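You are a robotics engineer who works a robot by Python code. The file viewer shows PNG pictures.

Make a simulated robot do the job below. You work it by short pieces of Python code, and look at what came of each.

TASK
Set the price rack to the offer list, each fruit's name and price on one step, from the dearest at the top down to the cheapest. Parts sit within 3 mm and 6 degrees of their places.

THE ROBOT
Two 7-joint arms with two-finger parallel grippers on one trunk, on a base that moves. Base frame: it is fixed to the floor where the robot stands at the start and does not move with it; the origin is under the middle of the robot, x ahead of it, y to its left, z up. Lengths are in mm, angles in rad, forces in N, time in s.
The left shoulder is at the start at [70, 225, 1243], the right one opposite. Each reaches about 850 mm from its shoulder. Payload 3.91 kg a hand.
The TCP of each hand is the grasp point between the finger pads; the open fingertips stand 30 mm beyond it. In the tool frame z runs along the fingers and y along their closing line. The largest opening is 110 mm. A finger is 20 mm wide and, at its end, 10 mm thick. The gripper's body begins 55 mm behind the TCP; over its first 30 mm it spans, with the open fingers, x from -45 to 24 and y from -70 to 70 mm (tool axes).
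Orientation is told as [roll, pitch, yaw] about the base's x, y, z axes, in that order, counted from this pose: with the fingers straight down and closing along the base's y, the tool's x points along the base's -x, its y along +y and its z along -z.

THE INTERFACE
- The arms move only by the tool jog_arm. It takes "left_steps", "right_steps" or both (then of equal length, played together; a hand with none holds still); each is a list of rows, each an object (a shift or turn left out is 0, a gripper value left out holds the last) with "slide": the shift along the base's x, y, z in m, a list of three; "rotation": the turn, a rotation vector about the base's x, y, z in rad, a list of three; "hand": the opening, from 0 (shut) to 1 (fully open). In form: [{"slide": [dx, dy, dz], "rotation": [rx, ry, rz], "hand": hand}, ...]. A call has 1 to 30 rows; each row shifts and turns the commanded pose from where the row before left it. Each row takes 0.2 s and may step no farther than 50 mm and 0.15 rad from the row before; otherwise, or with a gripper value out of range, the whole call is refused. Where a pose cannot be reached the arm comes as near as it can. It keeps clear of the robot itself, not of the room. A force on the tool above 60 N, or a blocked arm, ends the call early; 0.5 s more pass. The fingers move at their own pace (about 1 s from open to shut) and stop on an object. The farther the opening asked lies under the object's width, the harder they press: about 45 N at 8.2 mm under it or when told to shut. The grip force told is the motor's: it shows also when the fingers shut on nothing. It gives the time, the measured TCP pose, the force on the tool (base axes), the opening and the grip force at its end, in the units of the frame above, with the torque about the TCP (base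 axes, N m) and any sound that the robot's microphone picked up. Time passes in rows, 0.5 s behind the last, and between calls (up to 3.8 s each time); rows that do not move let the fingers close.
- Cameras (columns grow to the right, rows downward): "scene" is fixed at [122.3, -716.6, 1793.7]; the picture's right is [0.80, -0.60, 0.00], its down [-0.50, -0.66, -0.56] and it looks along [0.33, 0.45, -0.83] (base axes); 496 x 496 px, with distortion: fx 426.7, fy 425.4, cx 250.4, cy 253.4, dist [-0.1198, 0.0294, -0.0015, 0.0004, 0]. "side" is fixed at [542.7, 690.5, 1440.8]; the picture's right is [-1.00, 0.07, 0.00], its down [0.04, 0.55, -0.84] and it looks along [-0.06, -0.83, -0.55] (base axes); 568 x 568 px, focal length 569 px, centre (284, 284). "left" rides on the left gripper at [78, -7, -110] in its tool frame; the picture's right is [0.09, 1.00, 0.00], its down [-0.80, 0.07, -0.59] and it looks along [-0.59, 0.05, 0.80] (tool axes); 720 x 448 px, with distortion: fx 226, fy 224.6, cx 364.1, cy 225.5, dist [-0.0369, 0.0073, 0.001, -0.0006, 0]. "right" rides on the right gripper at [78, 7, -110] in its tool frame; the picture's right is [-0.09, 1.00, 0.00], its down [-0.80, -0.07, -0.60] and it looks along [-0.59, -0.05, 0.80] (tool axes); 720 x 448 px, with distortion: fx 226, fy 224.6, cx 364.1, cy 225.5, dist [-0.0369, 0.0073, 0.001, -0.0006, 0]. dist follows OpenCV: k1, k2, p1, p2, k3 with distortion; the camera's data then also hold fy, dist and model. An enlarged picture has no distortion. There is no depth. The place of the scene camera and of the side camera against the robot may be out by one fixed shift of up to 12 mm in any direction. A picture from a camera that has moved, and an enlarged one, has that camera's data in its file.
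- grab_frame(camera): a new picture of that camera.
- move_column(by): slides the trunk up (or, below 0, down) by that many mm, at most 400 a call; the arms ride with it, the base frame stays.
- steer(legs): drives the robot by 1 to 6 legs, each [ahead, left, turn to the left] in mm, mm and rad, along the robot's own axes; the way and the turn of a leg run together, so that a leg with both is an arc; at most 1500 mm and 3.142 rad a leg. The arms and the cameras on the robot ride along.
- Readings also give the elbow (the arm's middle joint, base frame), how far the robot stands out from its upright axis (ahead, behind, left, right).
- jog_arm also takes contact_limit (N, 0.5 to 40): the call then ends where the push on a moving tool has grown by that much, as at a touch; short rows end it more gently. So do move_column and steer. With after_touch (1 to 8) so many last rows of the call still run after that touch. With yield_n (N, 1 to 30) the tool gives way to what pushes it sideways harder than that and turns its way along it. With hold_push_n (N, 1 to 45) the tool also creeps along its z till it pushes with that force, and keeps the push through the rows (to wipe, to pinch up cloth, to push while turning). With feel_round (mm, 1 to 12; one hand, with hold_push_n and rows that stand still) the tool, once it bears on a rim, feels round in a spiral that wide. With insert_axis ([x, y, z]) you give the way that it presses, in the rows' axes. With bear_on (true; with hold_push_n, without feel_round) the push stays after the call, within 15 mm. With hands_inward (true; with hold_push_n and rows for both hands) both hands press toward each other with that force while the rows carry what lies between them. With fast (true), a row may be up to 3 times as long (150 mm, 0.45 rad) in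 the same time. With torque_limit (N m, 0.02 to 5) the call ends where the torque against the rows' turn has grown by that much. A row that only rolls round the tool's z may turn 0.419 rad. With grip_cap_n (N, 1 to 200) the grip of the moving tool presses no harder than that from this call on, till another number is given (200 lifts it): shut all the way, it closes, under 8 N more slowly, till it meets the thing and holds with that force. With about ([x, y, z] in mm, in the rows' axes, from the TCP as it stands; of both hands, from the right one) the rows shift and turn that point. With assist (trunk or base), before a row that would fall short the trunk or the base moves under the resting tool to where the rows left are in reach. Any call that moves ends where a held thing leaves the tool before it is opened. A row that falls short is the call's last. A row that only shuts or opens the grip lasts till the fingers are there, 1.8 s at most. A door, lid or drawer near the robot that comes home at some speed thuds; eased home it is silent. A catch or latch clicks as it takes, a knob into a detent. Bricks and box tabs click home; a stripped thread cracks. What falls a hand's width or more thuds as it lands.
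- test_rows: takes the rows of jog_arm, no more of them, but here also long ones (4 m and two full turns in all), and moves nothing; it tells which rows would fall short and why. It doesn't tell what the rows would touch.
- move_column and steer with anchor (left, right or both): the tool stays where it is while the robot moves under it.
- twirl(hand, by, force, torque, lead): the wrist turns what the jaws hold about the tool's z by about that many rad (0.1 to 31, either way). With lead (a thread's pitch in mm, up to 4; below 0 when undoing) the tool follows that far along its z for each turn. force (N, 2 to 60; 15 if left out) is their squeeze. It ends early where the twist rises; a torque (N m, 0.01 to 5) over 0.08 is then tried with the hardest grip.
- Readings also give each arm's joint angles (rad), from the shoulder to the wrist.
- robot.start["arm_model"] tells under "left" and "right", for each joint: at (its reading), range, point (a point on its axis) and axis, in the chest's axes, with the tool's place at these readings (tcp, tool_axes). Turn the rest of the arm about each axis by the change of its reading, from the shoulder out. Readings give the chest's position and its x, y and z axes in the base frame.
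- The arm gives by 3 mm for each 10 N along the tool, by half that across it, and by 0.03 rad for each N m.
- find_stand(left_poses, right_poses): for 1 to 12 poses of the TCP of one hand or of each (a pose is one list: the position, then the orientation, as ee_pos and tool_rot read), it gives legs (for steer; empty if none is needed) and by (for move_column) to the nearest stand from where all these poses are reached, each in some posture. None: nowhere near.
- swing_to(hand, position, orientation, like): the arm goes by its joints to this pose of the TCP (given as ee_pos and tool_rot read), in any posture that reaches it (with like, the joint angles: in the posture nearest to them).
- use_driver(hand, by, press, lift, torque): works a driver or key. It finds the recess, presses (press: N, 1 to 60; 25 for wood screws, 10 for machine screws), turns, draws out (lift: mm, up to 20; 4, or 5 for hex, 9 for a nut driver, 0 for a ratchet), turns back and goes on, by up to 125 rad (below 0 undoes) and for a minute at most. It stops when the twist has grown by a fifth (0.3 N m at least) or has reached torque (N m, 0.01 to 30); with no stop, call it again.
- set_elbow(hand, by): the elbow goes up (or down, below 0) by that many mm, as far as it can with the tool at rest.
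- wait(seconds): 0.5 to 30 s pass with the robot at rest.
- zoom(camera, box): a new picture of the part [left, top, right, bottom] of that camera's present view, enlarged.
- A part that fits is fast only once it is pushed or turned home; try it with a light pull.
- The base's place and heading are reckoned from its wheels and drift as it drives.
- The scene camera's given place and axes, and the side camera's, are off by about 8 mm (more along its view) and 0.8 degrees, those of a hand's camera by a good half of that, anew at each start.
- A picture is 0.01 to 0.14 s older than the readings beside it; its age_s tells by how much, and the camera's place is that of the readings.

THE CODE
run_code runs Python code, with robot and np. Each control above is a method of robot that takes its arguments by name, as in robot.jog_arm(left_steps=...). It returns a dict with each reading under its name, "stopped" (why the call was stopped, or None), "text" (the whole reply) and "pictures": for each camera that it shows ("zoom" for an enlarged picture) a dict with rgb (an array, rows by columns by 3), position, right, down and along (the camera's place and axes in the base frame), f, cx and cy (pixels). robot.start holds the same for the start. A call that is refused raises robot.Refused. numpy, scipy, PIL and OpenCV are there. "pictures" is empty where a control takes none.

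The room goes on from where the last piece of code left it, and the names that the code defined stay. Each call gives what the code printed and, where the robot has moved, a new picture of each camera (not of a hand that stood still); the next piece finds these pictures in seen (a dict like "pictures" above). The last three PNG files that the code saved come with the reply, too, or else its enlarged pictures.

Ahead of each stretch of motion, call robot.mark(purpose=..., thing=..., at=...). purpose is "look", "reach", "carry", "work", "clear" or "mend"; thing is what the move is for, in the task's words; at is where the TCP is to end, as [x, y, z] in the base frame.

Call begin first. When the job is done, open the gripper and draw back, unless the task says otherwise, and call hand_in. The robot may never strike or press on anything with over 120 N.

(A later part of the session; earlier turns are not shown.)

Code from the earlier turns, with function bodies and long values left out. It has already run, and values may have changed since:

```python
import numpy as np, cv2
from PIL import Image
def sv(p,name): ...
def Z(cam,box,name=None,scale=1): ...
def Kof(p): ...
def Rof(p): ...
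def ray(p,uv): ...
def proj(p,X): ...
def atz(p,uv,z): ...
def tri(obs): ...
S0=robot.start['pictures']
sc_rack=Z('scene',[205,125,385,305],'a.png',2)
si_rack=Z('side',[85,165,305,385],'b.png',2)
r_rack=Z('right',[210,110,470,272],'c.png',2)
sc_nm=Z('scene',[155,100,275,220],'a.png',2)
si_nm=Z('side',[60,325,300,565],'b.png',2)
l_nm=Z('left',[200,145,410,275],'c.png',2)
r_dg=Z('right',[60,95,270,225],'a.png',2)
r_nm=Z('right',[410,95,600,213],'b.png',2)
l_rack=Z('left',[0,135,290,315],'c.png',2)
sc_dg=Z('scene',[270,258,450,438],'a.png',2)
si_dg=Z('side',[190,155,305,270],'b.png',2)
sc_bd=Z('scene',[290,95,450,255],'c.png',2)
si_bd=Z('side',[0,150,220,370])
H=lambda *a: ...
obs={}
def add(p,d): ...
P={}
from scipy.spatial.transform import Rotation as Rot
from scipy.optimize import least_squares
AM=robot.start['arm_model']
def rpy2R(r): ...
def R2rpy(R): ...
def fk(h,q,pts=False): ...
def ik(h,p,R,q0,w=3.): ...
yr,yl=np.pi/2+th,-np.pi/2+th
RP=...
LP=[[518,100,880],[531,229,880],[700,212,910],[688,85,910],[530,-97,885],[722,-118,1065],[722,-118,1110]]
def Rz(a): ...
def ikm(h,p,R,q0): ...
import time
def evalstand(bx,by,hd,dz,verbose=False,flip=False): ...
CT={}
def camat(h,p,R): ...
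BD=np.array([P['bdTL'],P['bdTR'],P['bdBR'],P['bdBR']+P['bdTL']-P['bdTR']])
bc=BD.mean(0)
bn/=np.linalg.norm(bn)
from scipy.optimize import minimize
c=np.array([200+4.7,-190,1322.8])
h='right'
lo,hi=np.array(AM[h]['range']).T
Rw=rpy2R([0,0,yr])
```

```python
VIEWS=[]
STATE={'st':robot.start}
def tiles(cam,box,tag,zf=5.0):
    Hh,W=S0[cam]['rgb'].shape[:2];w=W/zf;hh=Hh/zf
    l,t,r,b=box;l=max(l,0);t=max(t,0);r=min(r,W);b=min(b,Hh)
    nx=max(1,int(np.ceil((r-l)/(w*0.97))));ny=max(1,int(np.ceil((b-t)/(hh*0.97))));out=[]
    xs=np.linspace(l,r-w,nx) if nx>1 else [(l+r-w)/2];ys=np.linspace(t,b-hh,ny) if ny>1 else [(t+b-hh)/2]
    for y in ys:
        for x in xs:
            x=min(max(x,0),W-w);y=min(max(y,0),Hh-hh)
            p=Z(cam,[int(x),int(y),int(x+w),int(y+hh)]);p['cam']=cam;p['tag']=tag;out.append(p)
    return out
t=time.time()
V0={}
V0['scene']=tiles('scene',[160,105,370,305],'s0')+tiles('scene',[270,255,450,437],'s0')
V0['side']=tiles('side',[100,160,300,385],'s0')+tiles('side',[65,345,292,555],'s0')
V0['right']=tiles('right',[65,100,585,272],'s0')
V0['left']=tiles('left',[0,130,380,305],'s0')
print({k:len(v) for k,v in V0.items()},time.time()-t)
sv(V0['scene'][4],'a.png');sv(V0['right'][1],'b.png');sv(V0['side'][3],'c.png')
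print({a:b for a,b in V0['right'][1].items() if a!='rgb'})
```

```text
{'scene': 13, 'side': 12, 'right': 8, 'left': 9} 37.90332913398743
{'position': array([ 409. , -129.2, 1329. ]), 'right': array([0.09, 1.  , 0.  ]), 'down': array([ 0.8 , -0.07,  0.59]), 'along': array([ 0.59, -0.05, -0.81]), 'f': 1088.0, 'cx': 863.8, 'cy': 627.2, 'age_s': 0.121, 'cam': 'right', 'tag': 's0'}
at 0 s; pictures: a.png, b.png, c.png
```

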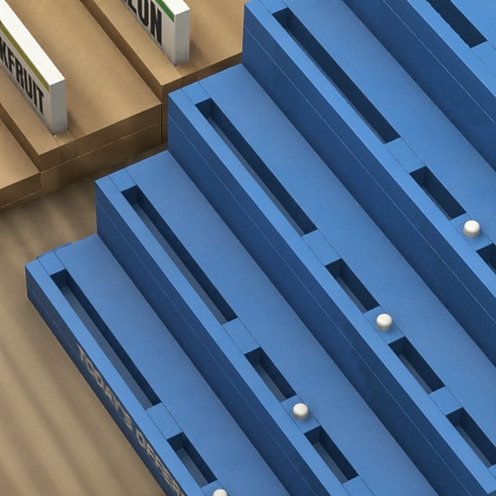

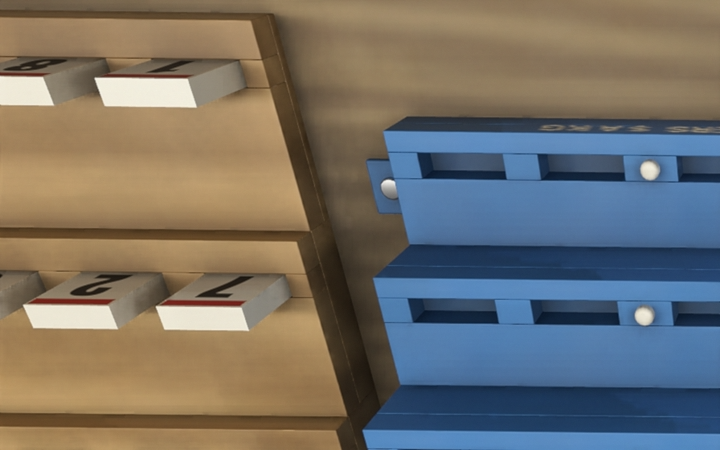

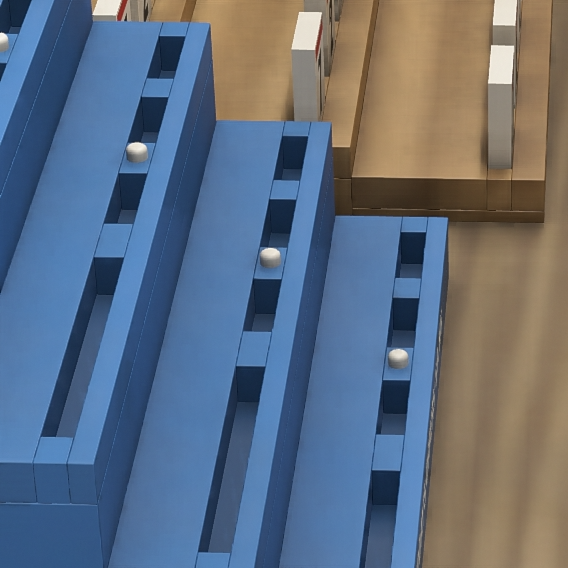

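```python
for p,cn_ in [(sc_rack,'scene'),(sc_nm,'scene'),(sc_dg,'scene'),(sc_bd,'scene'),(si_rack,'side'),(si_nm,'side'),(si_dg,'side'),(si_bd,'side'),(r_rack,'right'),(r_nm,'right'),(r_dg,'right'),(l_rack,'left'),(l_nm,'left')]: p['cam']=cn_;p['tag']='s0'
def corr(p,e):
    # e: shift (camera axes, mm), rotation (camera axes, mrad)
    d=dict(p);M=Rof(p);U,_,Vt=np.linalg.svd(M);M=U@Vt
    d['position']=p['position']+M.T@e[:3];M=Rot.from_rotvec(np.array(e[3:])/1000).as_matrix()@M
    d['right'],d['down'],d['along']=M;return d
keys=[k for k in obs if len(obs[k])>1];cams=['scene','side','right','left']
def res(x):
    E=dict(zip(cams,x[:24].reshape(4,6)));X=x[24:].reshape(-1,3);r=[];cache={}
    for k,Xk in zip(keys,X):
        for p,uv in obs[k]:
            if id(p) not in cache: q=corr(p,E[p['cam']]);cache[id(p)]=(q['position'],Rof(q))
            o,M=cache[id(p)];c_=M@(Xk-o)
            r+=list((c_[:2]/c_[2]*p['f']+[p['cx'],p['cy']]-uv)/0.5)
    for c_ in cams: r+=list(E[c_]/(np.array([5,5,8,8,8,8]) if c_ in('scene','side') else np.array([2.5,2.5,3,4.5,4.5,4.5])))
    Q=dict(zip(keys,X))
    for a,b in [('FL0','FR0'),('FL4','FR4'),('pinR','sapL'),('d00R','d05R'),('pinR','d00R'),('BL4','FL4')]: r.append((Q[a][2]-Q[b][2])/0.5)
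    return np.array(r)
s=least_squares(res,np.r_[np.zeros(24),np.array([P[k] for k in keys]).ravel()],loss='soft_l1')
E0=dict(zip(cams,s.x[:24].reshape(4,6)));Q=dict(zip(keys,s.x[24:].reshape(-1,3)));print(E0,np.sqrt(np.mean(s.fun**2)))
d=Q['FL0']-Q['FR0']+Q['FL4']-Q['FR4'];th0=np.arctan2(d[1],d[0])-np.pi/2;O0=Q['FR0'];print(np.degrees(th0),O0)
loc=lambda X:Rz(th0).T@(X-O0)
for k in keys: print(k,loc(Q[k]))
pr=corr(r_rack,E0['right'])
for uv in [(355,112),(360,139),(452,113),(488,114),(585,115),(646,116),(741,117),(801,118),(1087,121),(1084,149)]: print(loc(atz(pr,H(*uv),O0[2])))
```

```text
{'scene': array([ 4.27,  9.96,  5.83,  4.1 ,  0.91, 12.62]), 'side': array([ 2.  ,  0.99, -1.35, -3.57,  3.09, -4.73]), 'right': array([ 0.99, -0.39, -2.53,  0.51,  6.73, -1.55]), 'left': array([-0.37,  1.27,  0.71, -6.26,  2.28,  1.81])} 0.6417485466660999
-5.793368645686409 [ 492.99 -344.22  829.95]
FL0 [  0.07 309.95  -0.2 ]
FL1 [ 48.5  309.9   45.49]
FL2 [ 96.57 309.87  90.95]
FL3 [144.39 309.64 136.15]
FL4 [192.12 309.38 181.49]
BL4 [239.47 309.58 181.55]
FR0 [0. 0. 0.]
FR1 [48.21 -0.33 45.2 ]
FR2 [96.19 -0.33 90.75]
FR3 [143.99  -0.48 136.11]
FR4 [192.19  -0.83 181.58]
BR4 [239.95  -0.73 181.29]
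bFR [ -0.06   0.56 -28.49]
D0 [ 14.07 112.71   4.36]
D1 [ 62.1  112.78  50.26]
D2 [109.97 112.68  95.41]
D3 [158.03 112.48 140.51]
D4 [205.66 112.42 185.69]
bFL [  0.59 310.37 -28.36]
pinR [-24.62 385.4   34.66]
pinL [-24.71 495.86  34.94]
jacR [ 60.37 385.23  49.9 ]
jacL [ 60.21 495.6   50.13]
melR [145.22 385.57  65.85]
melL [145.41 495.58  65.03]
papR [145.89 515.72  65.38]
manR [ 60.61 515.67  49.71]
manL [ 60.65 625.93  50.26]
sapR [-24.65 515.73  34.65]
papL [145.76 625.78  65.62]
sapL [-24.51 625.94  34.72]
d00R [-25.4  -94.05  34.33]
d00L [-25.32 -57.31  34.77]
d05R [ -25.72 -374.58   34.35]
d05L [ -25.75 -338.68   33.96]
d10R [ 59.66 -93.84  49.67]
d10L [ 59.62 -57.25  50.1 ]
d15R [  59.25 -374.17   49.83]
d15L [  59.43 -338.16   49.68]
d20R [144.59 -93.48  65.51]
d20L [144.63 -57.73  65.32]
d25R [ 144.55 -374.95   64.75]
d25L [ 144.44 -338.44   64.98]
bdTL [389.77 288.07 205.92]
bdTR [357.36 -10.45 205.57]
bdBR [485.87 -23.37 -21.81]
[ 8.92 12.63  0.  ]
[18.85 12.27  0.  ]
[ 8.89 50.09  0.  ]
[ 9.12 63.96  0.  ]
[  9.1  101.45   0.  ]
[  9.22 125.02   0.  ]
[  9.21 161.77   0.  ]
[  9.33 184.98   0.  ]
[  9.29 295.73   0.  ]
[ 19.66 295.82   0.  ]
at 0 s; pictures: none, as the robot has not moved
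```

```python
from scipy.ndimage import map_coordinates, gaussian_filter
G=dict(W=310.,du=48.,dw=45.3,h0=28.4,su=14.2,st=11.,c3=31.3,c2=82.7,c1=143.4,sw=37.5,cn=240.4,nw=111.3,t=10.,dl=36.,nl=110.,
       tdu=85.,tdw=15.2,tw=34.6,Du=-20.5,Dv=-75.7,Dp=56.1,Dy=0.,Nu=-19.6,Nv=440.6,Np=130.2,Ny=0.)
DIG=[[1,8,5,3,8,4],[7,2,0,0,5,0],[7,2,5,1,6,0]]
NAM=[['PINEAPPLE','SAPODILLA'],['JACKFRUIT','MANGOSTEEN'],['MELON','PAPAYA']]
PARTS=[f'd{r}{c}' for r in range(3) for c in range(6)]+[f'n{r}{c}' for r in range(3) for c in range(2)]
def home(k,g):
    r,c=int(k[1]),int(k[2])
    if k[0]=='d': a,b,y,u0,v0=r*g['tdu'],-c*g['Dp'],g['Dy']/1000,g['Du'],g['Dv']
    else: a,b,y,u0,v0=r*g['tdu'],c*g['Np'],g['Ny']/1000,g['Nu'],g['Nv']
    return np.array([u0+a-y*b+g.get(k+'u',0),v0+b+y*a+g.get(k+'v',0),g['tw']+r*g['tdw']])
def rect(cu,cv,w,a,b,kind,own):
    p=np.array([[cu-a/2,cv-b/2,w],[cu-a/2,cv+b/2,w],[cu+a/2,cv+b/2,w],[cu+a/2,cv-b/2,w]]);ins=np.array([[1,0,0],[0,-1,0],[-1,0,0],[0,1,0.]])
    sg=-1 if kind=='slot' else 1
    return [(p[i],p[(i+1)%4],sg*ins[i],kind,own) for i in range(4)]
def model(g):
    E=[]
    for i in range(5):
        E+=rect((i+.5)*g['du'],g['W']/2,i*g['dw'],g['du'],g['W'],'rack','rack')
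        for cc,ww in (('c3','sw'),('c2','sw'),('c1','sw'),('cn','nw')): E+=rect(i*g['du']+g['su'],g[cc],i*g['dw'],g['st'],g[ww],'slot',f's{i}{cc}')
    for k in PARTS: E+=rect(*home(k,g),g['t'],g['dl'] if k[0]=='d' else g['nl'],'part',k)
    return E
def slotc(s,g=None):
    g=g or G;i=int(s[1]);return np.array([i*g['du']+g['su'],g[s[2:]],i*g['dw']])
def boxes(g,gone=(),filled=()):
    B=[([i*g['du'],0,-g['h0']],[5*g['du'],g['W'],i*g['dw']]) for i in range(5)]
    for k in PARTS:
        if k in gone: continue
        c=home(k,g);hl=(g['dl'] if k[0]=='d' else g['nl'])/2;B.append((c-[g['t']/2,hl,60],c+[g['t']/2,hl,0]))
    for s in filled:
        c=slotc(s,g);hl=(g['nl'] if s[3]=='n' else g['dl'])/2;B.append((c-[g['t']/2+1,hl+1,0],c+[g['t']/2+1,hl+1,44]))
    for i in range(5): B.append(([i*g['du']+9,107,i*g['dw']],[i*g['du']+19,118,i*g['dw']+7]))
    return np.array(B,float)
def visible(o,X,B,eps=0.3):
    d=o-X;d=np.where(abs(d)<1e-9,1e-9,d)
    t1=(B[None,:,0]+eps-X[:,None])/d[:,None];t2=(B[None,:,1]-eps-X[:,None])/d[:,None]
    tn=np.minimum(t1,t2).max(2);tf=np.maximum(t1,t2).min(2)
    return ~((tn<tf)&(tf>0)&(tn<1)).any(1)
def pj(o,M,p,X):
    c=(X-o)@M.T;return c[:,:2]/c[:,2:]*p['f']+[p['cx'],p['cy']],c[:,2]
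def findedge(p,o,M,X,D,I,kind,rng):
    # returns mask, measured normalised point, normal, weight
    if 'sm' not in p: p['sm']=gaussian_filter(p['rgb'].astype(np.float32),(0.7,0.7,0))
    im=p['sm'];Hh,W=im.shape[:2]
    uv,z=pj(o,M,p,X);tg=pj(o,M,p,X+D*0.5)[0]-uv;tg/=np.linalg.norm(tg,axis=1)[:,None]+1e-12
    n=np.c_[-tg[:,1],tg[:,0]];ii=pj(o,M,p,X+I)[0]-uv;sc=(ii*n).sum(1);n*=np.sign(sc)[:,None];sc=abs(sc)
    ok=(z>20)&(uv[:,0]>rng+5)&(uv[:,0]<W-rng-5)&(uv[:,1]>rng+5)&(uv[:,1]<Hh-rng-5)&(sc>0.35)
    idx=np.where(ok)[0]
    if len(idx)==0: return idx,np.zeros((0,2)),np.zeros((0,2))
    ss=np.arange(-rng-3,rng+3.01,0.25)
    pts=uv[idx,None,None]+ss[None,:,None,None]*n[idx,None,None]+np.array([-2,-1,0,1,2.])[None,None,:,None]*tg[idx,None,None]-0.5
    pr=np.stack([map_coordinates(im[...,ch],[pts[...,1],pts[...,0]],order=1,mode='nearest').mean(2) for ch in range(3)],-1)
    gr=np.zeros(pr.shape[:2]);gr[:,3:-3]=np.linalg.norm(pr[:,6:]-pr[:,:-6],axis=2)
    ins=np.roll(pr,-9,1);R_,G_,B_=ins[...,0],ins[...,1],ins[...,2]
    blue=(B_>R_+35)&(B_>95);white=(ins.min(2)>135)&(ins.max(2)-ins.min(2)<45);grey=(ins.min(2)>70)&(ins.max(2)-ins.min(2)<35)
    up=(ins-np.roll(pr,9,1))[...,2]>8
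    kk=kind[idx][:,None]
    good=np.where(kk=='part',white&up,np.where(kk=='face',grey,np.where(kk=='any',True,blue&up)))
    g2=gr*good*(abs(ss)<=rng)[None]*(1-0.3*(ss/rng)**2)[None];j=np.clip(g2.argmax(1),4,len(ss)-5);ar=np.arange(len(idx))
    jj=j[:,None]+np.arange(-2,3)[None];j=np.clip(jj[ar,gr[ar[:,None],jj].argmax(1)],4,len(ss)-5)
    a,b,c=gr[ar,j-2],gr[ar,j],gr[ar,j+2];k=(g2.max(1)>14)&(b>=a)&(b>=c)
    off=ss[j]+0.5*0.5*(a-c)/np.minimum(a-2*b+c,-1e-6)
    m=(uv[idx]+off[:,None]*n[idx]-[p['cx'],p['cy']])/p['f']
    return idx[k],m[k],n[idx][k]
def samples(E,skip=(),step=5.):
    ei=[];tt=[]
    for i,e in enumerate(E):
        if e[4] in skip: continue
        L=np.linalg.norm(e[1]-e[0]);n=max(2,int(L/(step if L<120 else 2*step)))
        mg=min(0.35,3.5/L);ei+=[i]*n;tt+=list(np.linspace(mg,1-mg,n))
    return np.array(ei),np.array(tt)
def earr(E): return np.array([e[0] for e in E]),np.array([e[1] for e in E])
def measure(pics,pose,g,rng,gone=(),filled=()):
    E=model(g);A,B=earr(E);ei,tt=samples(E,set(gone)|set(filled));X=A[ei]+(B-A)[ei]*tt[:,None];o,M=pose
    v=visible(o,X,boxes(g,gone,filled));ei,tt,X=ei[v],tt[v],X[v]
    D=(B-A)[ei];D/=np.linalg.norm(D,axis=1)[:,None];I=np.array([e[2] for e in E])[ei];kind=np.array([e[3] for e in E])[ei];out=[]
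    for p in pics:
        i,m,n=findedge(p,o,M,X,D,I,kind,rng);out.append((ei[i],tt[i],m,n*p['f']))
    return [np.concatenate(a) for a in zip(*out)]
def dpose(pose,e): return pose[0]+pose[1].T@e[:3],Rot.from_rotvec(e[3:]/1000).as_matrix()@pose[1]
def eres(ms,pose,A,B):
    ei,tt,m,n=ms;X=A[ei]+(B-A)[ei]*tt[:,None];c=(X-pose[0])@pose[1].T;return ((c[:,:2]/c[:,2:]-m)*n).sum(1)
def torack(p,O,th): return Rz(th).T@(p['position']-O),Rof(p)@Rz(th)
PO={c_:torack(corr(V0[c_][0],E0[c_]),O0,th0) for c_ in cams}
def fitall(groups,PO,G,free,rngs):
    names=list(groups)
    for rng in rngs:
        MS={n:measure(groups[n],PO[n],G,rng) for n in names}
        def un(x):
            g=dict(G)
            for k,v in zip(free,x): g[k]=G.get(k,0)+v
            return g,{n:dpose(PO[n],x[len(free)+6*i:len(free)+6*i+6]) for i,n in enumerate(names)}
        def f(x):
            g,po=un(x);A,B=earr(model(g))
            return np.concatenate([eres(MS[n],po[n],A,B) for n in names]+[[g[k]*1.0 for k in free if k[:3] in PARTS]])
        s=least_squares(f,np.zeros(len(free)+6*len(names)),loss='cauchy',f_scale=0.5 if rng<4 else 1.,max_nfev=25,diff_step=None)
        G,po=un(s.x);PO={**PO,**po};A,B=earr(model(G))
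        print(rng,{n:(len(MS[n][0]),round(float(np.median(abs(eres(MS[n],PO[n],A,B)))),2)) for n in names})
    return PO,G
free=[k for k in G if k not in('W','h0')]
t=time.time();PO,G=fitall(V0,PO,G,free,[6,3,2]);print({k:round(v,2) for k,v in G.items()},time.time()-t)
def overlay(p,pose,name,E=None,sc=2):
    im=cv2.resize(p['rgb'],None,fx=sc,fy=sc,interpolation=cv2.INTER_CUBIC).copy();A,B=earr(E or model(G))
    a,za=pj(*pose,p,A);b,zb=pj(*pose,p,B)
    for u,v,z1,z2 in zip(a,b,za,zb):
        if min(z1,z2)>10 and abs(np.r_[u,v]).max()<8000: cv2.line(im,tuple(((u*sc-.5)*16).round().astype(int).tolist()),tuple(((v*sc-.5)*16).round().astype(int).tolist()),(255,0,255),1,cv2.LINE_AA,4)
    Image.fromarray(im).save(name)
overlay(V0['right'][1],PO['right'],'a.png');overlay(V0['scene'][4],PO['scene'],'b.png')
```

```text
6 {'scene': (3587, 0.07), 'side': (2812, 0.15), 'right': (1590, 0.12), 'left': (1963, 0.13)}
3 {'scene': (3649, 0.06), 'side': (2827, 0.15), 'right': (1590, 0.11), 'left': (1971, 0.12)}
2 {'scene': (3674, 0.06), 'side': (2843, 0.15), 'right': (1590, 0.11), 'left': (1979, 0.12)}
{'W': 310.0, 'du': np.float64(47.91), 'dw': np.float64(45.1), 'h0': 28.4, 'su': np.float64(13.97), 'st': np.float64(10.91), 'c3': np.float64(30.97), 'c2': np.float64(82.99), 'c1': np.float64(142.98), 'sw': np.float64(36.81), 'cn': np.float64(240.01), 'nw': np.float64(110.82), 't': np.float64(10.36), 'dl': np.float64(36.23), 'nl': np.float64(110.22), 'tdu': np.float64(84.95), 'tdw': np.float64(15.15), 'tw': np.float64(34.14), 'Du': np.float64(-20.12), 'Dv': np.float64(-75.04), 'Dp': np.float64(56.01), 'Dy': np.float64(0.01), 'Nu': np.float64(-20.09), 'Nv': np.float64(440.03), 'Np': np.float64(130.02), 'Ny': np.float64(0.2)} 3.523642063140869
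at 0 s; pictures: a.png, b.png
```

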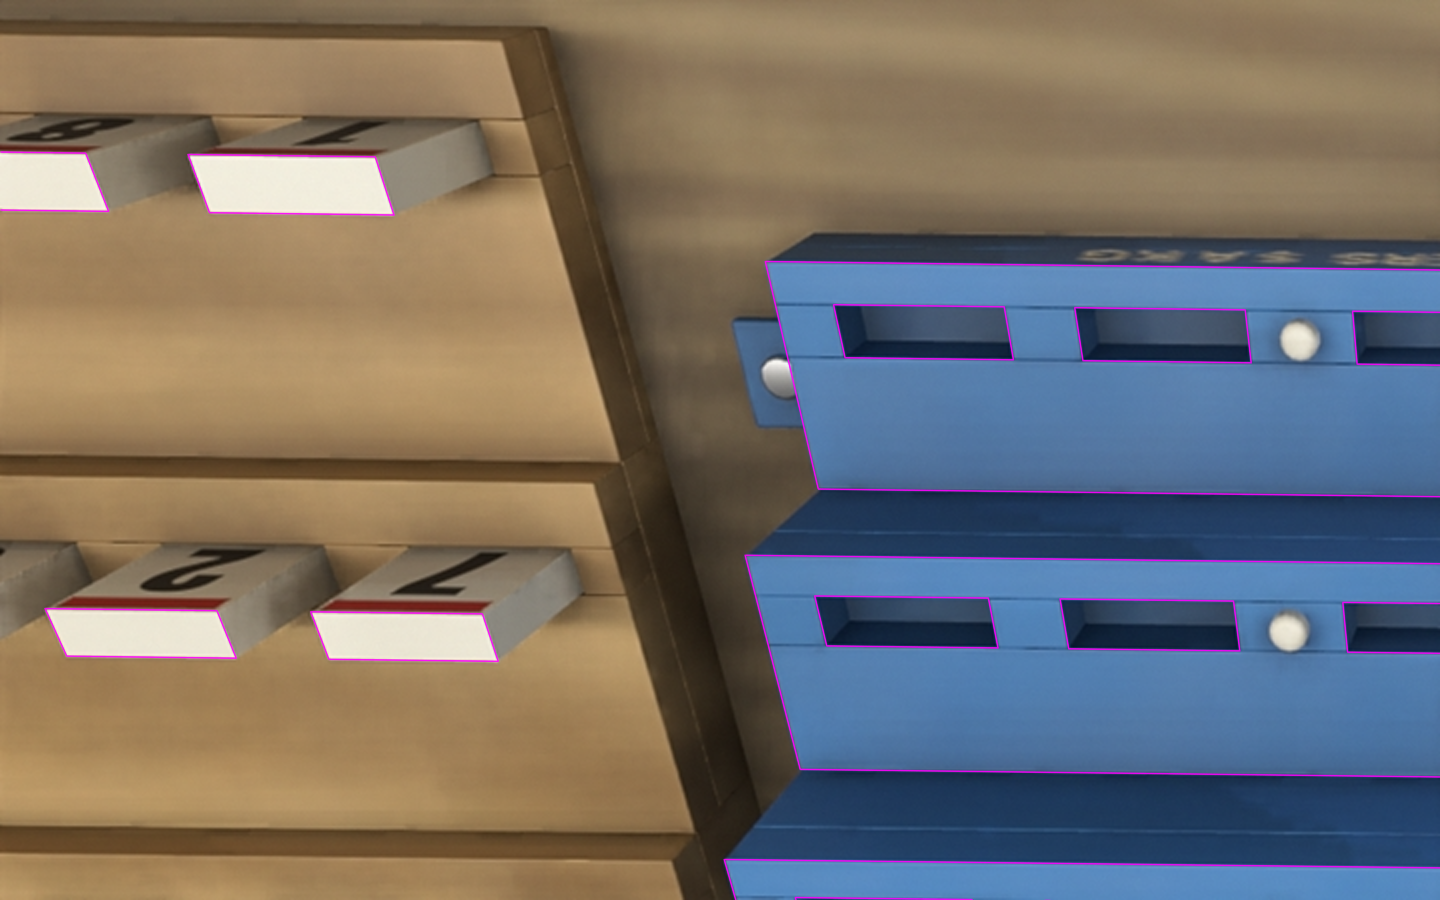

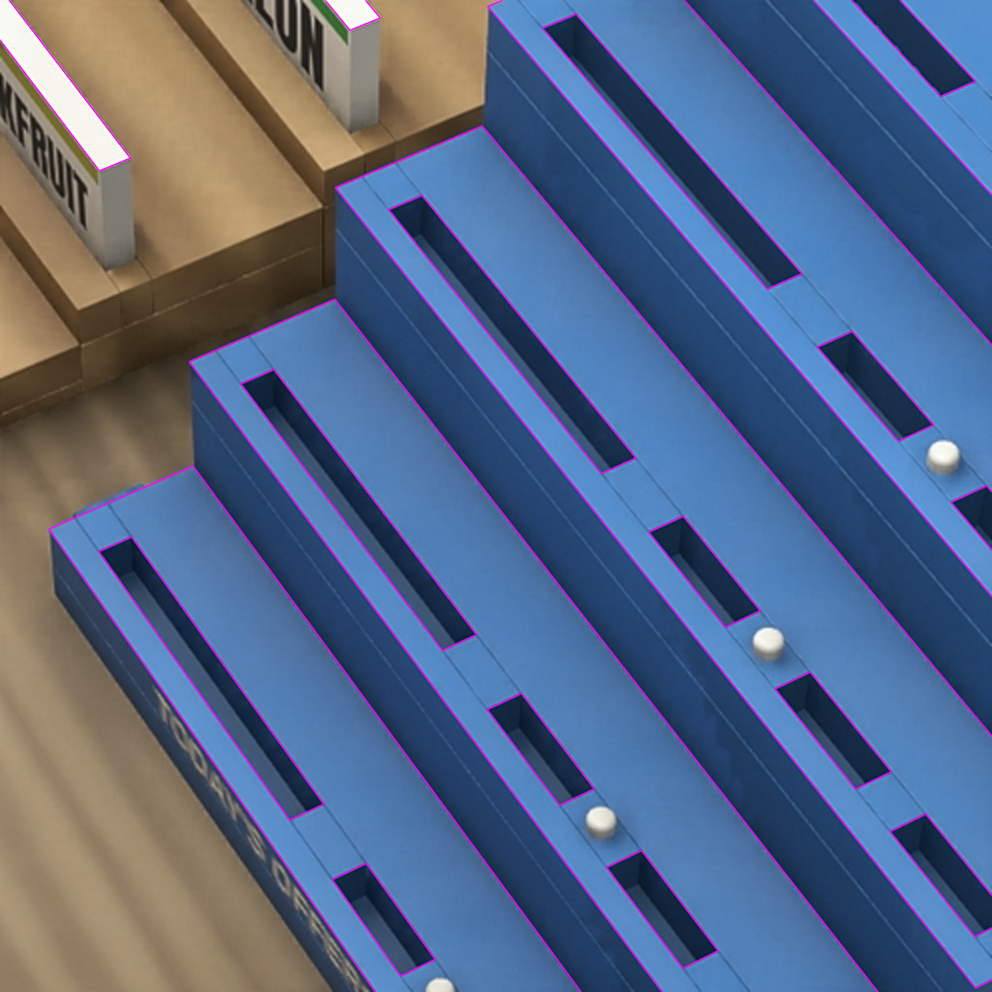

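```python
G.update(du=48.,dw=45.,su=14.,c3=31.,c2=83.,c1=143.,cn=240.,tdu=85.,tdw=15.,tw=34.,Dv=-75.,Dp=56.,Dy=0.,Nv=440.,Np=130.,Ny=0.)
PO,G=fitall(V0,PO,G,['st','sw','nw','t','dl','nl','Du','Nu'],[2]);print({k:round(float(v),2) for k,v in G.items()})
_,G2=fitall(V0,PO,G,[k+a for k in PARTS for a in 'uv'],[2]);print({k:(round(float(G2[k+'u']),2),round(float(G2[k+'v']),2)) for k in PARTS})
def hit(p,pose,uv,ax,val):
    v=pose[1].T@np.array([(uv[0]-p['cx'])/p['f'],(uv[1]-p['cy'])/p['f'],1]);return pose[0]+v*(val-pose[0][ax])/v[ax]
for uv in [(265,478),(271,525),(941,975),(941,1012),(940,1043)]: print('rack',hit(si_rack,PO['side'],H(*uv),1,310))
for uv in [(1000,866),(1001,970),(291,766),(314,875)]: print('plate',hit(si_nm,PO['side'],H(*uv),1,625))
for uv in [(1059,1009),(1058,1046),(1058,1059)]: print('tray',hit(si_nm,PO['side'],H(*uv),1,635))
for uv in [(975,758),(974,927)]: print('dig',hit(si_dg,PO['side'],H(*uv),1,-57))
for uv in [(1039,950),(1039,1011),(1039,1032)]: print('dtray',hit(si_dg,PO['side'],H(*uv),1,-47))
for c_ in cams:
    p=V0[c_][0];Rr=Rof(p).T@PO[c_][1];print(c_,p['position']-Rr@PO[c_][0],Rot.from_matrix(Rr).as_euler('xyz',degrees=True))
```

```text
2 {'scene': (3681, 0.07), 'side': (2846, 0.2), 'right': (1589, 0.13), 'left': (1987, 0.13)}
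{'W': 310.0, 'du': 48.0, 'dw': 45.0, 'h0': 28.4, 'su': 14.0, 'st': 10.9, 'c3': 31.0, 'c2': 83.0, 'c1': 143.0, 'sw': 36.8, 'cn': 240.0, 'nw': 110.8, 't': 10.37, 'dl': 36.21, 'nl': 110.22, 'tdu': 85.0, 'tdw': 15.0, 'tw': 34.0, 'Du': -19.98, 'Dv': -75.0, 'Dp': 56.0, 'Dy': 0.0, 'Nu': -19.94, 'Nv': 440.0, 'Np': 130.0, 'Ny': 0.0}
2 {'scene': (3677, 0.07), 'side': (2845, 0.19), 'right': (1588, 0.13), 'left': (1980, 0.12)}
{'d00': (0.02, -0.1), 'd01': (0.02, -0.11), 'd02': (0.0, -0.11), 'd03': (-0.0, -0.12), 'd04': (0.01, -0.14), 'd05': (-0.0, -0.16), 'd10': (0.01, -0.1), 'd11': (0.0, -0.1), 'd12': (0.0, -0.11), 'd13': (0.01, -0.11), 'd14': (-0.0, -0.13), 'd15': (0.01, -0.14), 'd20': (0.02, -0.16), 'd21': (0.02, -0.1), 'd22': (-0.01, -0.11), 'd23': (-0.01, -0.13), 'd24': (-0.0, -0.13), 'd25': (-0.0, -0.15), 'n00': (-0.0, -0.02), 'n01': (-0.06, 0.04), 'n10': (-0.01, 0.0), 'n11': (-0.08, 0.03), 'n20': (-0.01, -0.01), 'n21': (0.05, 0.02)}
rack [191.67 310.   180.2 ]
rack [192.2  310.   164.32]
rack [ -0.57 310.    -0.2 ]
rack [ -0.3  310.   -15.69]
rack [  0.27 310.   -28.9 ]
plate [-25.23 625.    34.16]
plate [-24.89 625.    -7.93]
plate [144.65 625.    64.19]
plate [145.57 625.    22.13]
tray [-39.92 635.    -8.21]
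tray [-39.63 635.   -23.91]
tray [-39.62 635.   -29.52]
dig [-25.07 -57.    34.24]
dig [-24.96 -57.    -8.11]
dtray [-39.63 -47.    -8.01]
dtray [-39.77 -47.   -23.62]
dtray [-39.82 -47.   -29.04]
scene [ 492.05 -337.17  846.61] [ 0.3   0.27 -6.49]
side [ 491.66 -341.63  828.03] [ 0.21  0.12 -5.87]
right [ 495.4  -342.56  829.01] [ 0.25 -0.14 -5.59]
left [ 493.12 -341.24  830.24] [ 0.4  -0.56 -5.86]
at 0 s; pictures: none, as the robot has not moved
```

```python
G.update(Du=-20.,Nu=-20.,h0=29.)
robot.mark(purpose='look',thing='offer list',at=[681,-327,1298])
r1=robot.move_column(by=80);print(r1['text'])
r2=robot.steer(legs=[[195,-190,0]]);print(r2['text']);STATE['st']=r2
```

```text
clock: 1.6
left_ee_pos: [385.5, 269.8, 1237.2]
left_tool_rot: [-0.002, 0.001, 0.0]
left_ft_force: [0.5, 0.0, 0.0]
left_torque: [0.01, 0.02, 0.05]
left_finger_gap: 110.1
left_gripper_force: 0.1
left_joint angles: [-0.197, 2.346, 0.539, 2.154, -1.269, 0.745, 2.569]
left_elbow: [129.4, 432.7, 1532.2]
right_ee_pos: [487.9, -136.8, 1298.4]
right_tool_rot: [-0.001, 0.001, 0.0]
right_ft_force: [-0.2, -0.3, 0.4]
right_torque: [-0.02, 0.01, -0.03]
right_finger_gap: 109.9
right_gripper_force: 0.1
right_joint angles: [2.506, 0.382, -2.145, 1.574, -1.461, 0.841, 2.552]
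right_elbow: [246.3, -318.5, 1545.5]
trunk travel left (down, up): [-818.0, 122.0]
robot x, y, heading: [0.1, 1.5, -0.002]
stands out: [540.0, 265.0, 513.0, 398.0]
chest position: [5.0, 0.3, 1323.5]
chest axes: [[1.0, 0.0, -0.0036], [0.0, 1.0, -0.0007], [0.0036, 0.0007, 1.0]]
clock: 4.1
left_ee_pos: [582.4, 79.0, 1239.0]
left_tool_rot: [0.001, 0.004, -0.001]
left_ft_force: [0.2, 0.1, 0.3]
left_torque: [-0.06, 0.04, 0.01]
left_finger_gap: 110.1
left_gripper_force: 0.1
left_joint angles: [-0.194, 2.346, 0.539, 2.154, -1.271, 0.747, 2.569]
left_elbow: [328.9, 242.9, 1532.7]
right_ee_pos: [686.0, -327.6, 1299.3]
right_tool_rot: [0.001, 0.003, 0.0]
right_ft_force: [0.2, 0.0, -0.4]
right_torque: [0.04, 0.01, 0.03]
right_finger_gap: 109.9
right_gripper_force: 0.0
right_joint angles: [2.508, 0.382, -2.143, 1.576, -1.461, 0.843, 2.553]
right_elbow: [445.0, -513.5, 1546.2]
trunk travel left (down, up): [-818.0, 122.0]
robot x, y, heading: [196.7, -190.2, -0.003]
stands out: [540.0, 265.0, 511.0, 399.0]
chest position: [203.1, -191.5, 1323.7]
chest axes: [[1.0, 0.0002, -0.0044], [-0.0002, 1.0, 0.0], [0.0044, 0.0, 1.0]]
at 4 s; pictures: scene, right, left, side
```

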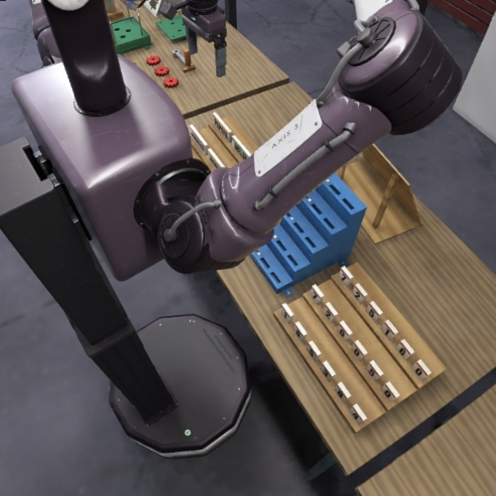

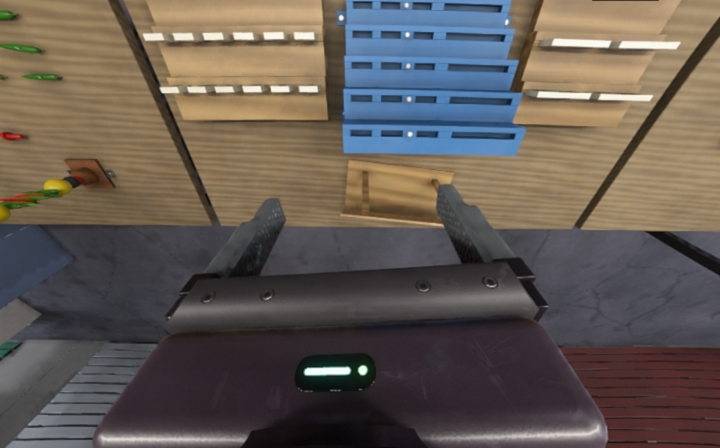

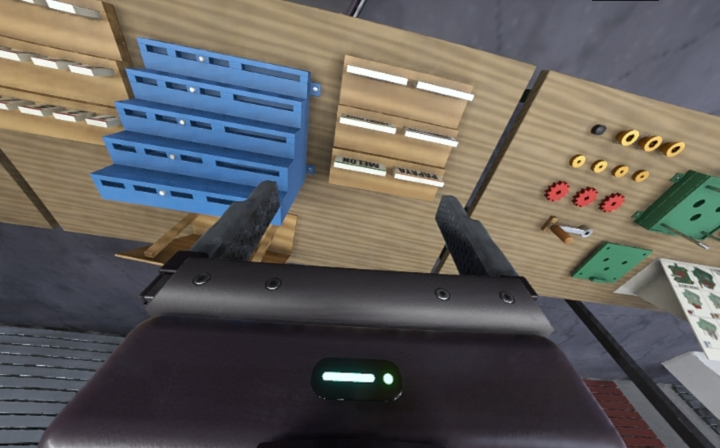

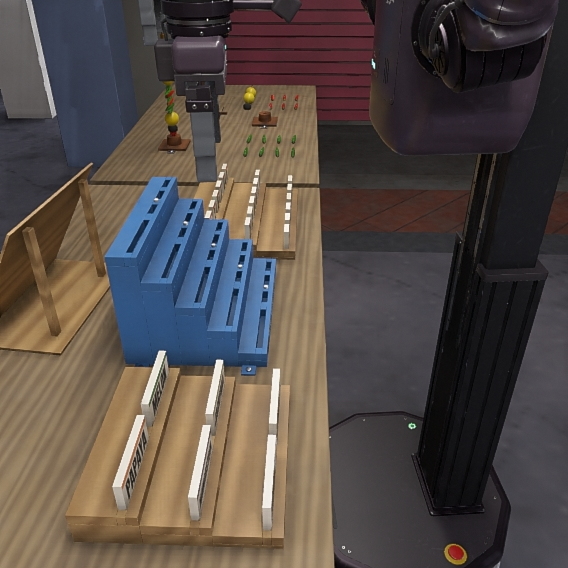

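```python
GONE=set();FILLED={}
def fitpose(pics,pose,rngs):
    A,B=earr(model(G))
    for rng in rngs:
        ms=measure(pics,pose,G,rng,GONE,FILLED)
        s=least_squares(lambda e:np.r_[eres(ms,dpose(pose,e),A,B),e*0.02],np.zeros(6),loss='cauchy',f_scale=0.3 if rng<3 else 1.)
        pose=dpose(pose,s.x)
    r=eres(ms,pose,A,B);sd=np.sqrt(np.diag(np.linalg.inv(s.jac.T@s.jac)))*0.5
    return pose,(len(r),round(float(np.median(abs(r))),2),round(float((abs(r)<0.6).mean()),2),sd.round(2).tolist())
OB=np.array([493.,-342.,829.]);THB=np.radians(-5.8);RB=Rz(THB)
EH={'left':E0['left'].copy(),'right':E0['right'].copy()}
LOG=[]
def locate(h,tag='',boxes_=([0,0,400,249],[320,0,720,249]),quiet=False):
    p=Z(h,[0,0,720,448]);q=corr(p,EH[h]);pose=(RB.T@(q['position']-OB),Rof(q)@RB)
    pose,i1=fitpose([p],pose,[5,3,1.5])
    pics=[Z(h,list(b)) for b in boxes_];pose,i2=fitpose(pics,pose,[2.5,1.5])
    e=dict(h=h,tag=tag,pose=pose,rep=(p['position'],Rof(p)),pics=[p]+pics,st={k:v for k,v in STATE['st'].items() if k!='pictures'},cmd=tuple(a.copy() for a in CMD[h]));LOG.append(e)
    if not quiet: print(h,tag,i1[:3],i2)
    return e
CMD={h:(np.array(r2[h+'_ee_pos'],float),rpy2R([0,0,0])) for h in('left','right')}
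for h,n in(('left','a.png'),('right','b.png')):
    e=locate(h,'stand');Rr=e['rep'][1].T@e['pose'][1];print(e['rep'][0]-Rr@e['pose'][0],Rot.from_matrix(Rr).as_euler('xyz',degrees=True))
    overlay(e['pics'][0],e['pose'],n)
    Rt=rpy2R(r2[h+'_tool_rot']);print(Rt.T@(e['rep'][0]-r2[h+'_ee_pos']),e['rep'][0],r2['pictures'].keys(),seen[h]['position'])
def rows_line(p0,R0_,p1,R1,hand=None,vmax=45.,wmax=0.14,nmin=2):
    rv=Rot.from_matrix(R1@R0_.T).as_rotvec();d=np.array(p1)-p0
    n=max(nmin,int(np.ceil(max(np.linalg.norm(d)/vmax,np.linalg.norm(rv)/wmax)+1.0)))
    w=np.ones(n);w[0]=w[-1]=0.5;w/=w.sum()
    return [dict(slide=(d*a/1000).tolist(),rotation=(rv*a).tolist(),**({} if hand is None else {'hand':hand})) for a in w]
for pl,rl in [([935,-303,1340],[-0.65,-0.05,2.3]),([925,-303,1300],[-0.65,-0.05,2.4]),([900,-330,1380],[-0.55,-0.1,2.0])]:
    rows=rows_line(*CMD['right'],pl,rpy2R(rl));print(len(rows),robot.test_rows(right_steps=rows)['text'])
    cam=camat('right',pl,rpy2R(rl));d=cam['position']-bc;print(np.degrees(np.arcsin(d@bn/np.linalg.norm(d))),proj(cam,BD).round().tolist())
```

```text
left stand (1260, 0.09, 0.99) (1402, 0.08, 1.0, [0.16, 0.22, 0.15, 0.51, 0.27, 0.15])
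[ 496.09 -340.59  828.94] [ 0.37 -0.63 -5.8 ]
[  77.13   -5.77 -108.1 ] [ 505.7   73.2 1347.4] dict_keys([]) [ 505.7   73.2 1347.4]
right stand (1177, 0.09, 0.99) (1474, 0.1, 0.98, [0.18, 0.12, 0.18, 0.37, 0.27, 0.2])
[ 496.83 -343.97  829.84] [ 0.11 -0.42 -5.61]
[  79.93    8.51 -109.25] [ 606.4 -319.2 1408.8] dict_keys([]) [ 606.4 -319.2 1408.8]
18 every row is in reach
30.614762049832663 [[411.0, 192.0], [604.0, 105.0], [569.0, 5.0], [426.0, 112.0]]
19 every row is in reach
30.67989709403132 [[391.0, 190.0], [595.0, 118.0], [571.0, 0.0], [415.0, 104.0]]
16 every row is in reach
24.953390663044747 [[410.0, 190.0], [535.0, 62.0], [490.0, 1.0], [407.0, 123.0]]
at 4 s; pictures: scene, side, a.png, b.png
```

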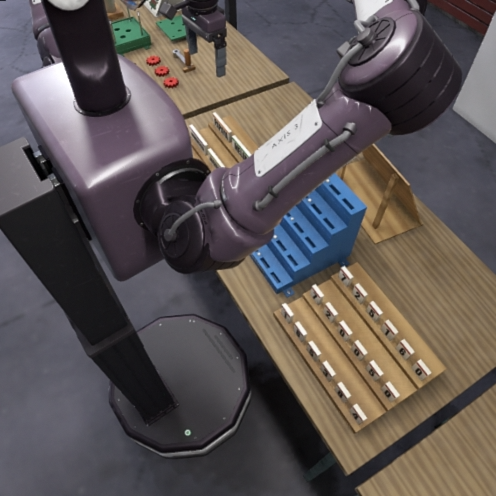

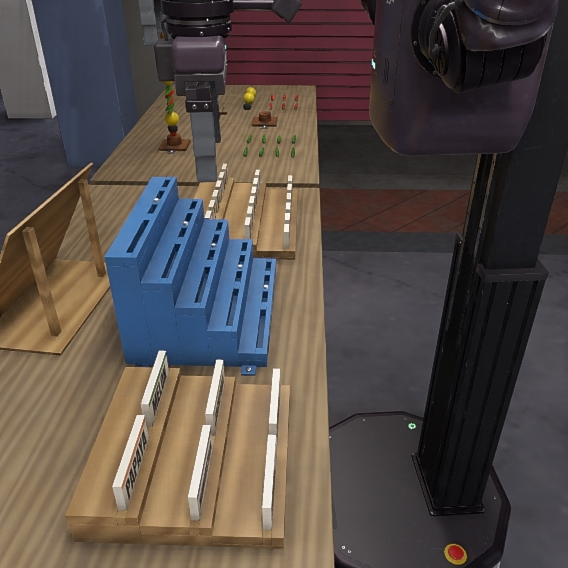

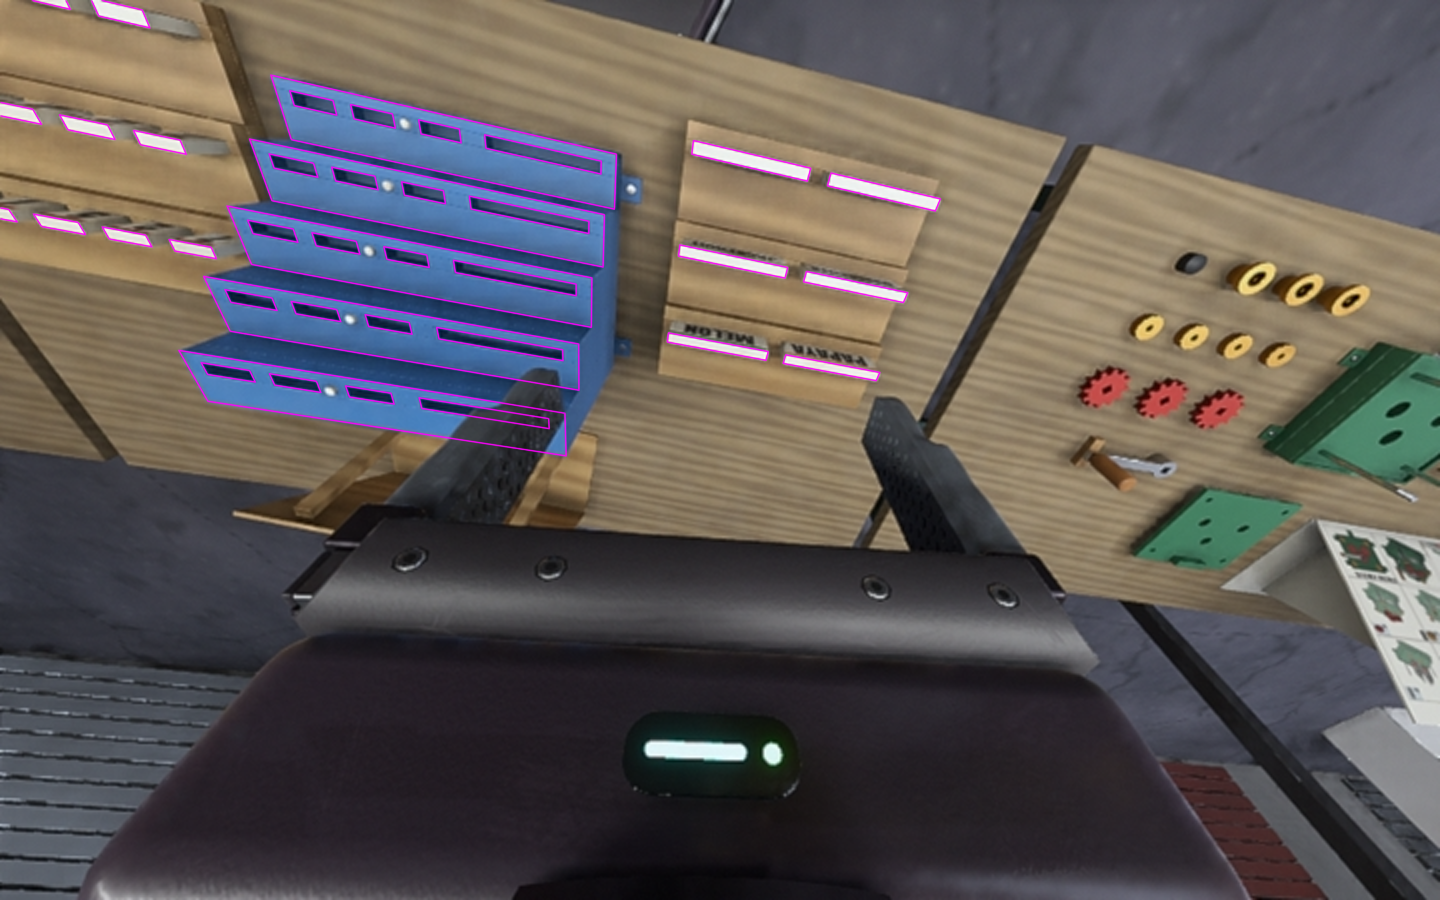

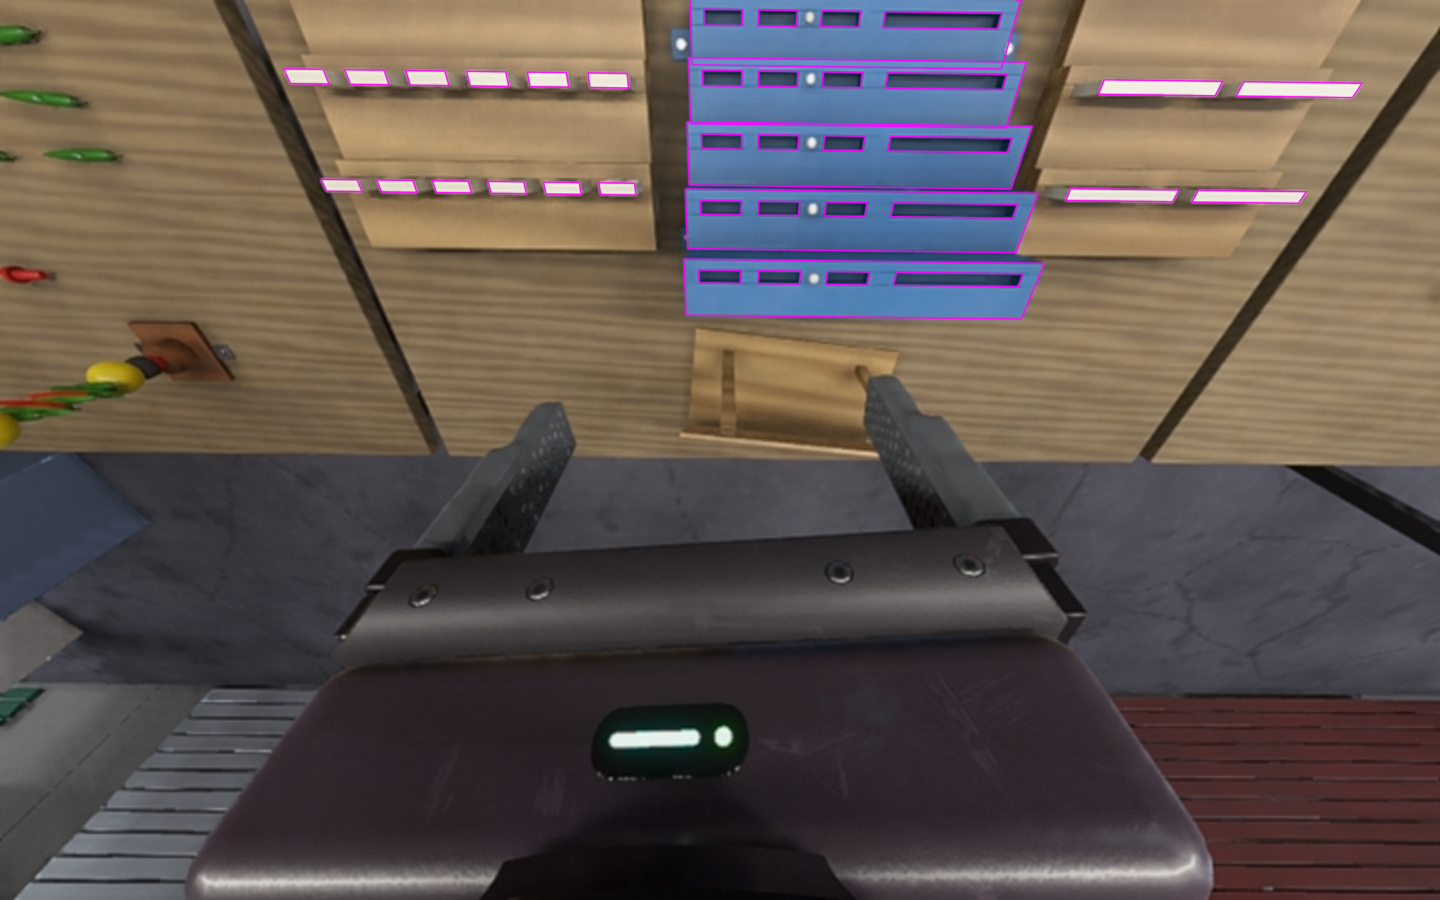

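```python
def jog(h,rows,**kw):
    r=robot.jog_arm(**{h+'_steps':rows},**kw);STATE['st']=r
    p,R=CMD[h]
    for w in rows: p=p+1000*np.array(w.get('slide',[0,0,0]));R=Rot.from_rotvec(w.get('rotation',[0,0,0])).as_matrix()@R
    CMD[h]=(p,R)
    print(h,'stopped',r['stopped'],'| pos',r[h+'_ee_pos'],'cmd',p.round(1),'rot',r[h+'_tool_rot'],'F',r[h+'_ft_force'],'T',r[h+'_torque'],'gap',r[h+'_finger_gap'],r[h+'_gripper_force'],'q',r[h+'_joint angles'],'chest z',r['chest position'][2])
    return r
pl=[932,-303,1340];rl=[-0.65,0.0,2.3]
cam=camat('right',pl,rpy2R(rl));print(proj(cam,BD).round().tolist())
assert proj(cam,BD)[:,1].min()>8
robot.mark(purpose='look',thing='offer list',at=pl)
r=jog('right',rows_line(*CMD['right'],pl,rpy2R(rl)));print(r['text'])
Z('right',[330,0,690,224],'a.png',2);
```

```text
[[408.0, 199.0], [596.0, 117.0], [561.0, 24.0], [424.0, 122.0]]
right stopped None | pos [931.5, -303.8, 1340.2] cmd [ 932. -303. 1340.] rot [-0.649, 0.003, 2.297] F [-0.6, 0.5, -1.2] T [0.0, 0.02, -0.01] gap 109.9 0.1 q [2.234, 0.267, -2.274, 0.906, -0.716, 0.787, 0.332] chest z 1323.8
clock: 8.8
left_ee_pos: [583.1, 80.6, 1238.8]
left_tool_rot: [-0.001, 0.002, -0.001]
left_ft_force: [-0.3, -0.9, -0.1]
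left_torque: [-0.03, 0.0, -0.02]
left_finger_gap: 110.1
left_gripper_force: 0.1
left_joint angles: [-0.192, 2.346, 0.539, 2.155, -1.271, 0.747, 2.569]
left_elbow: [328.9, 242.9, 1532.7]
right_ee_pos: [931.5, -303.8, 1340.2]
right_tool_rot: [-0.649, 0.003, 2.297]
right_ft_force: [-0.6, 0.5, -1.2]
right_torque: [0.0, 0.02, -0.01]
right_finger_gap: 109.9
right_gripper_force: 0.1
right_joint angles: [2.234, 0.267, -2.274, 0.906, -0.716, 0.787, 0.332]
right_elbow: [505.5, -480.8, 1492.4]
right joints allow a turn about the tool's z of: [3.665, -3.665]
trunk travel left (down, up): [-818.0, 122.0]
robot x, y, heading: [196.6, -190.2, -0.003]
stands out: [791.0, 265.0, 513.0, 368.0]
chest position: [203.4, -189.5, 1323.8]
chest axes: [[1.0, 0.0004, -0.0041], [-0.0004, 1.0, -0.0006], [0.0041, 0.0006, 1.0]]
at 9 s; pictures: scene, right, side, a.png
```

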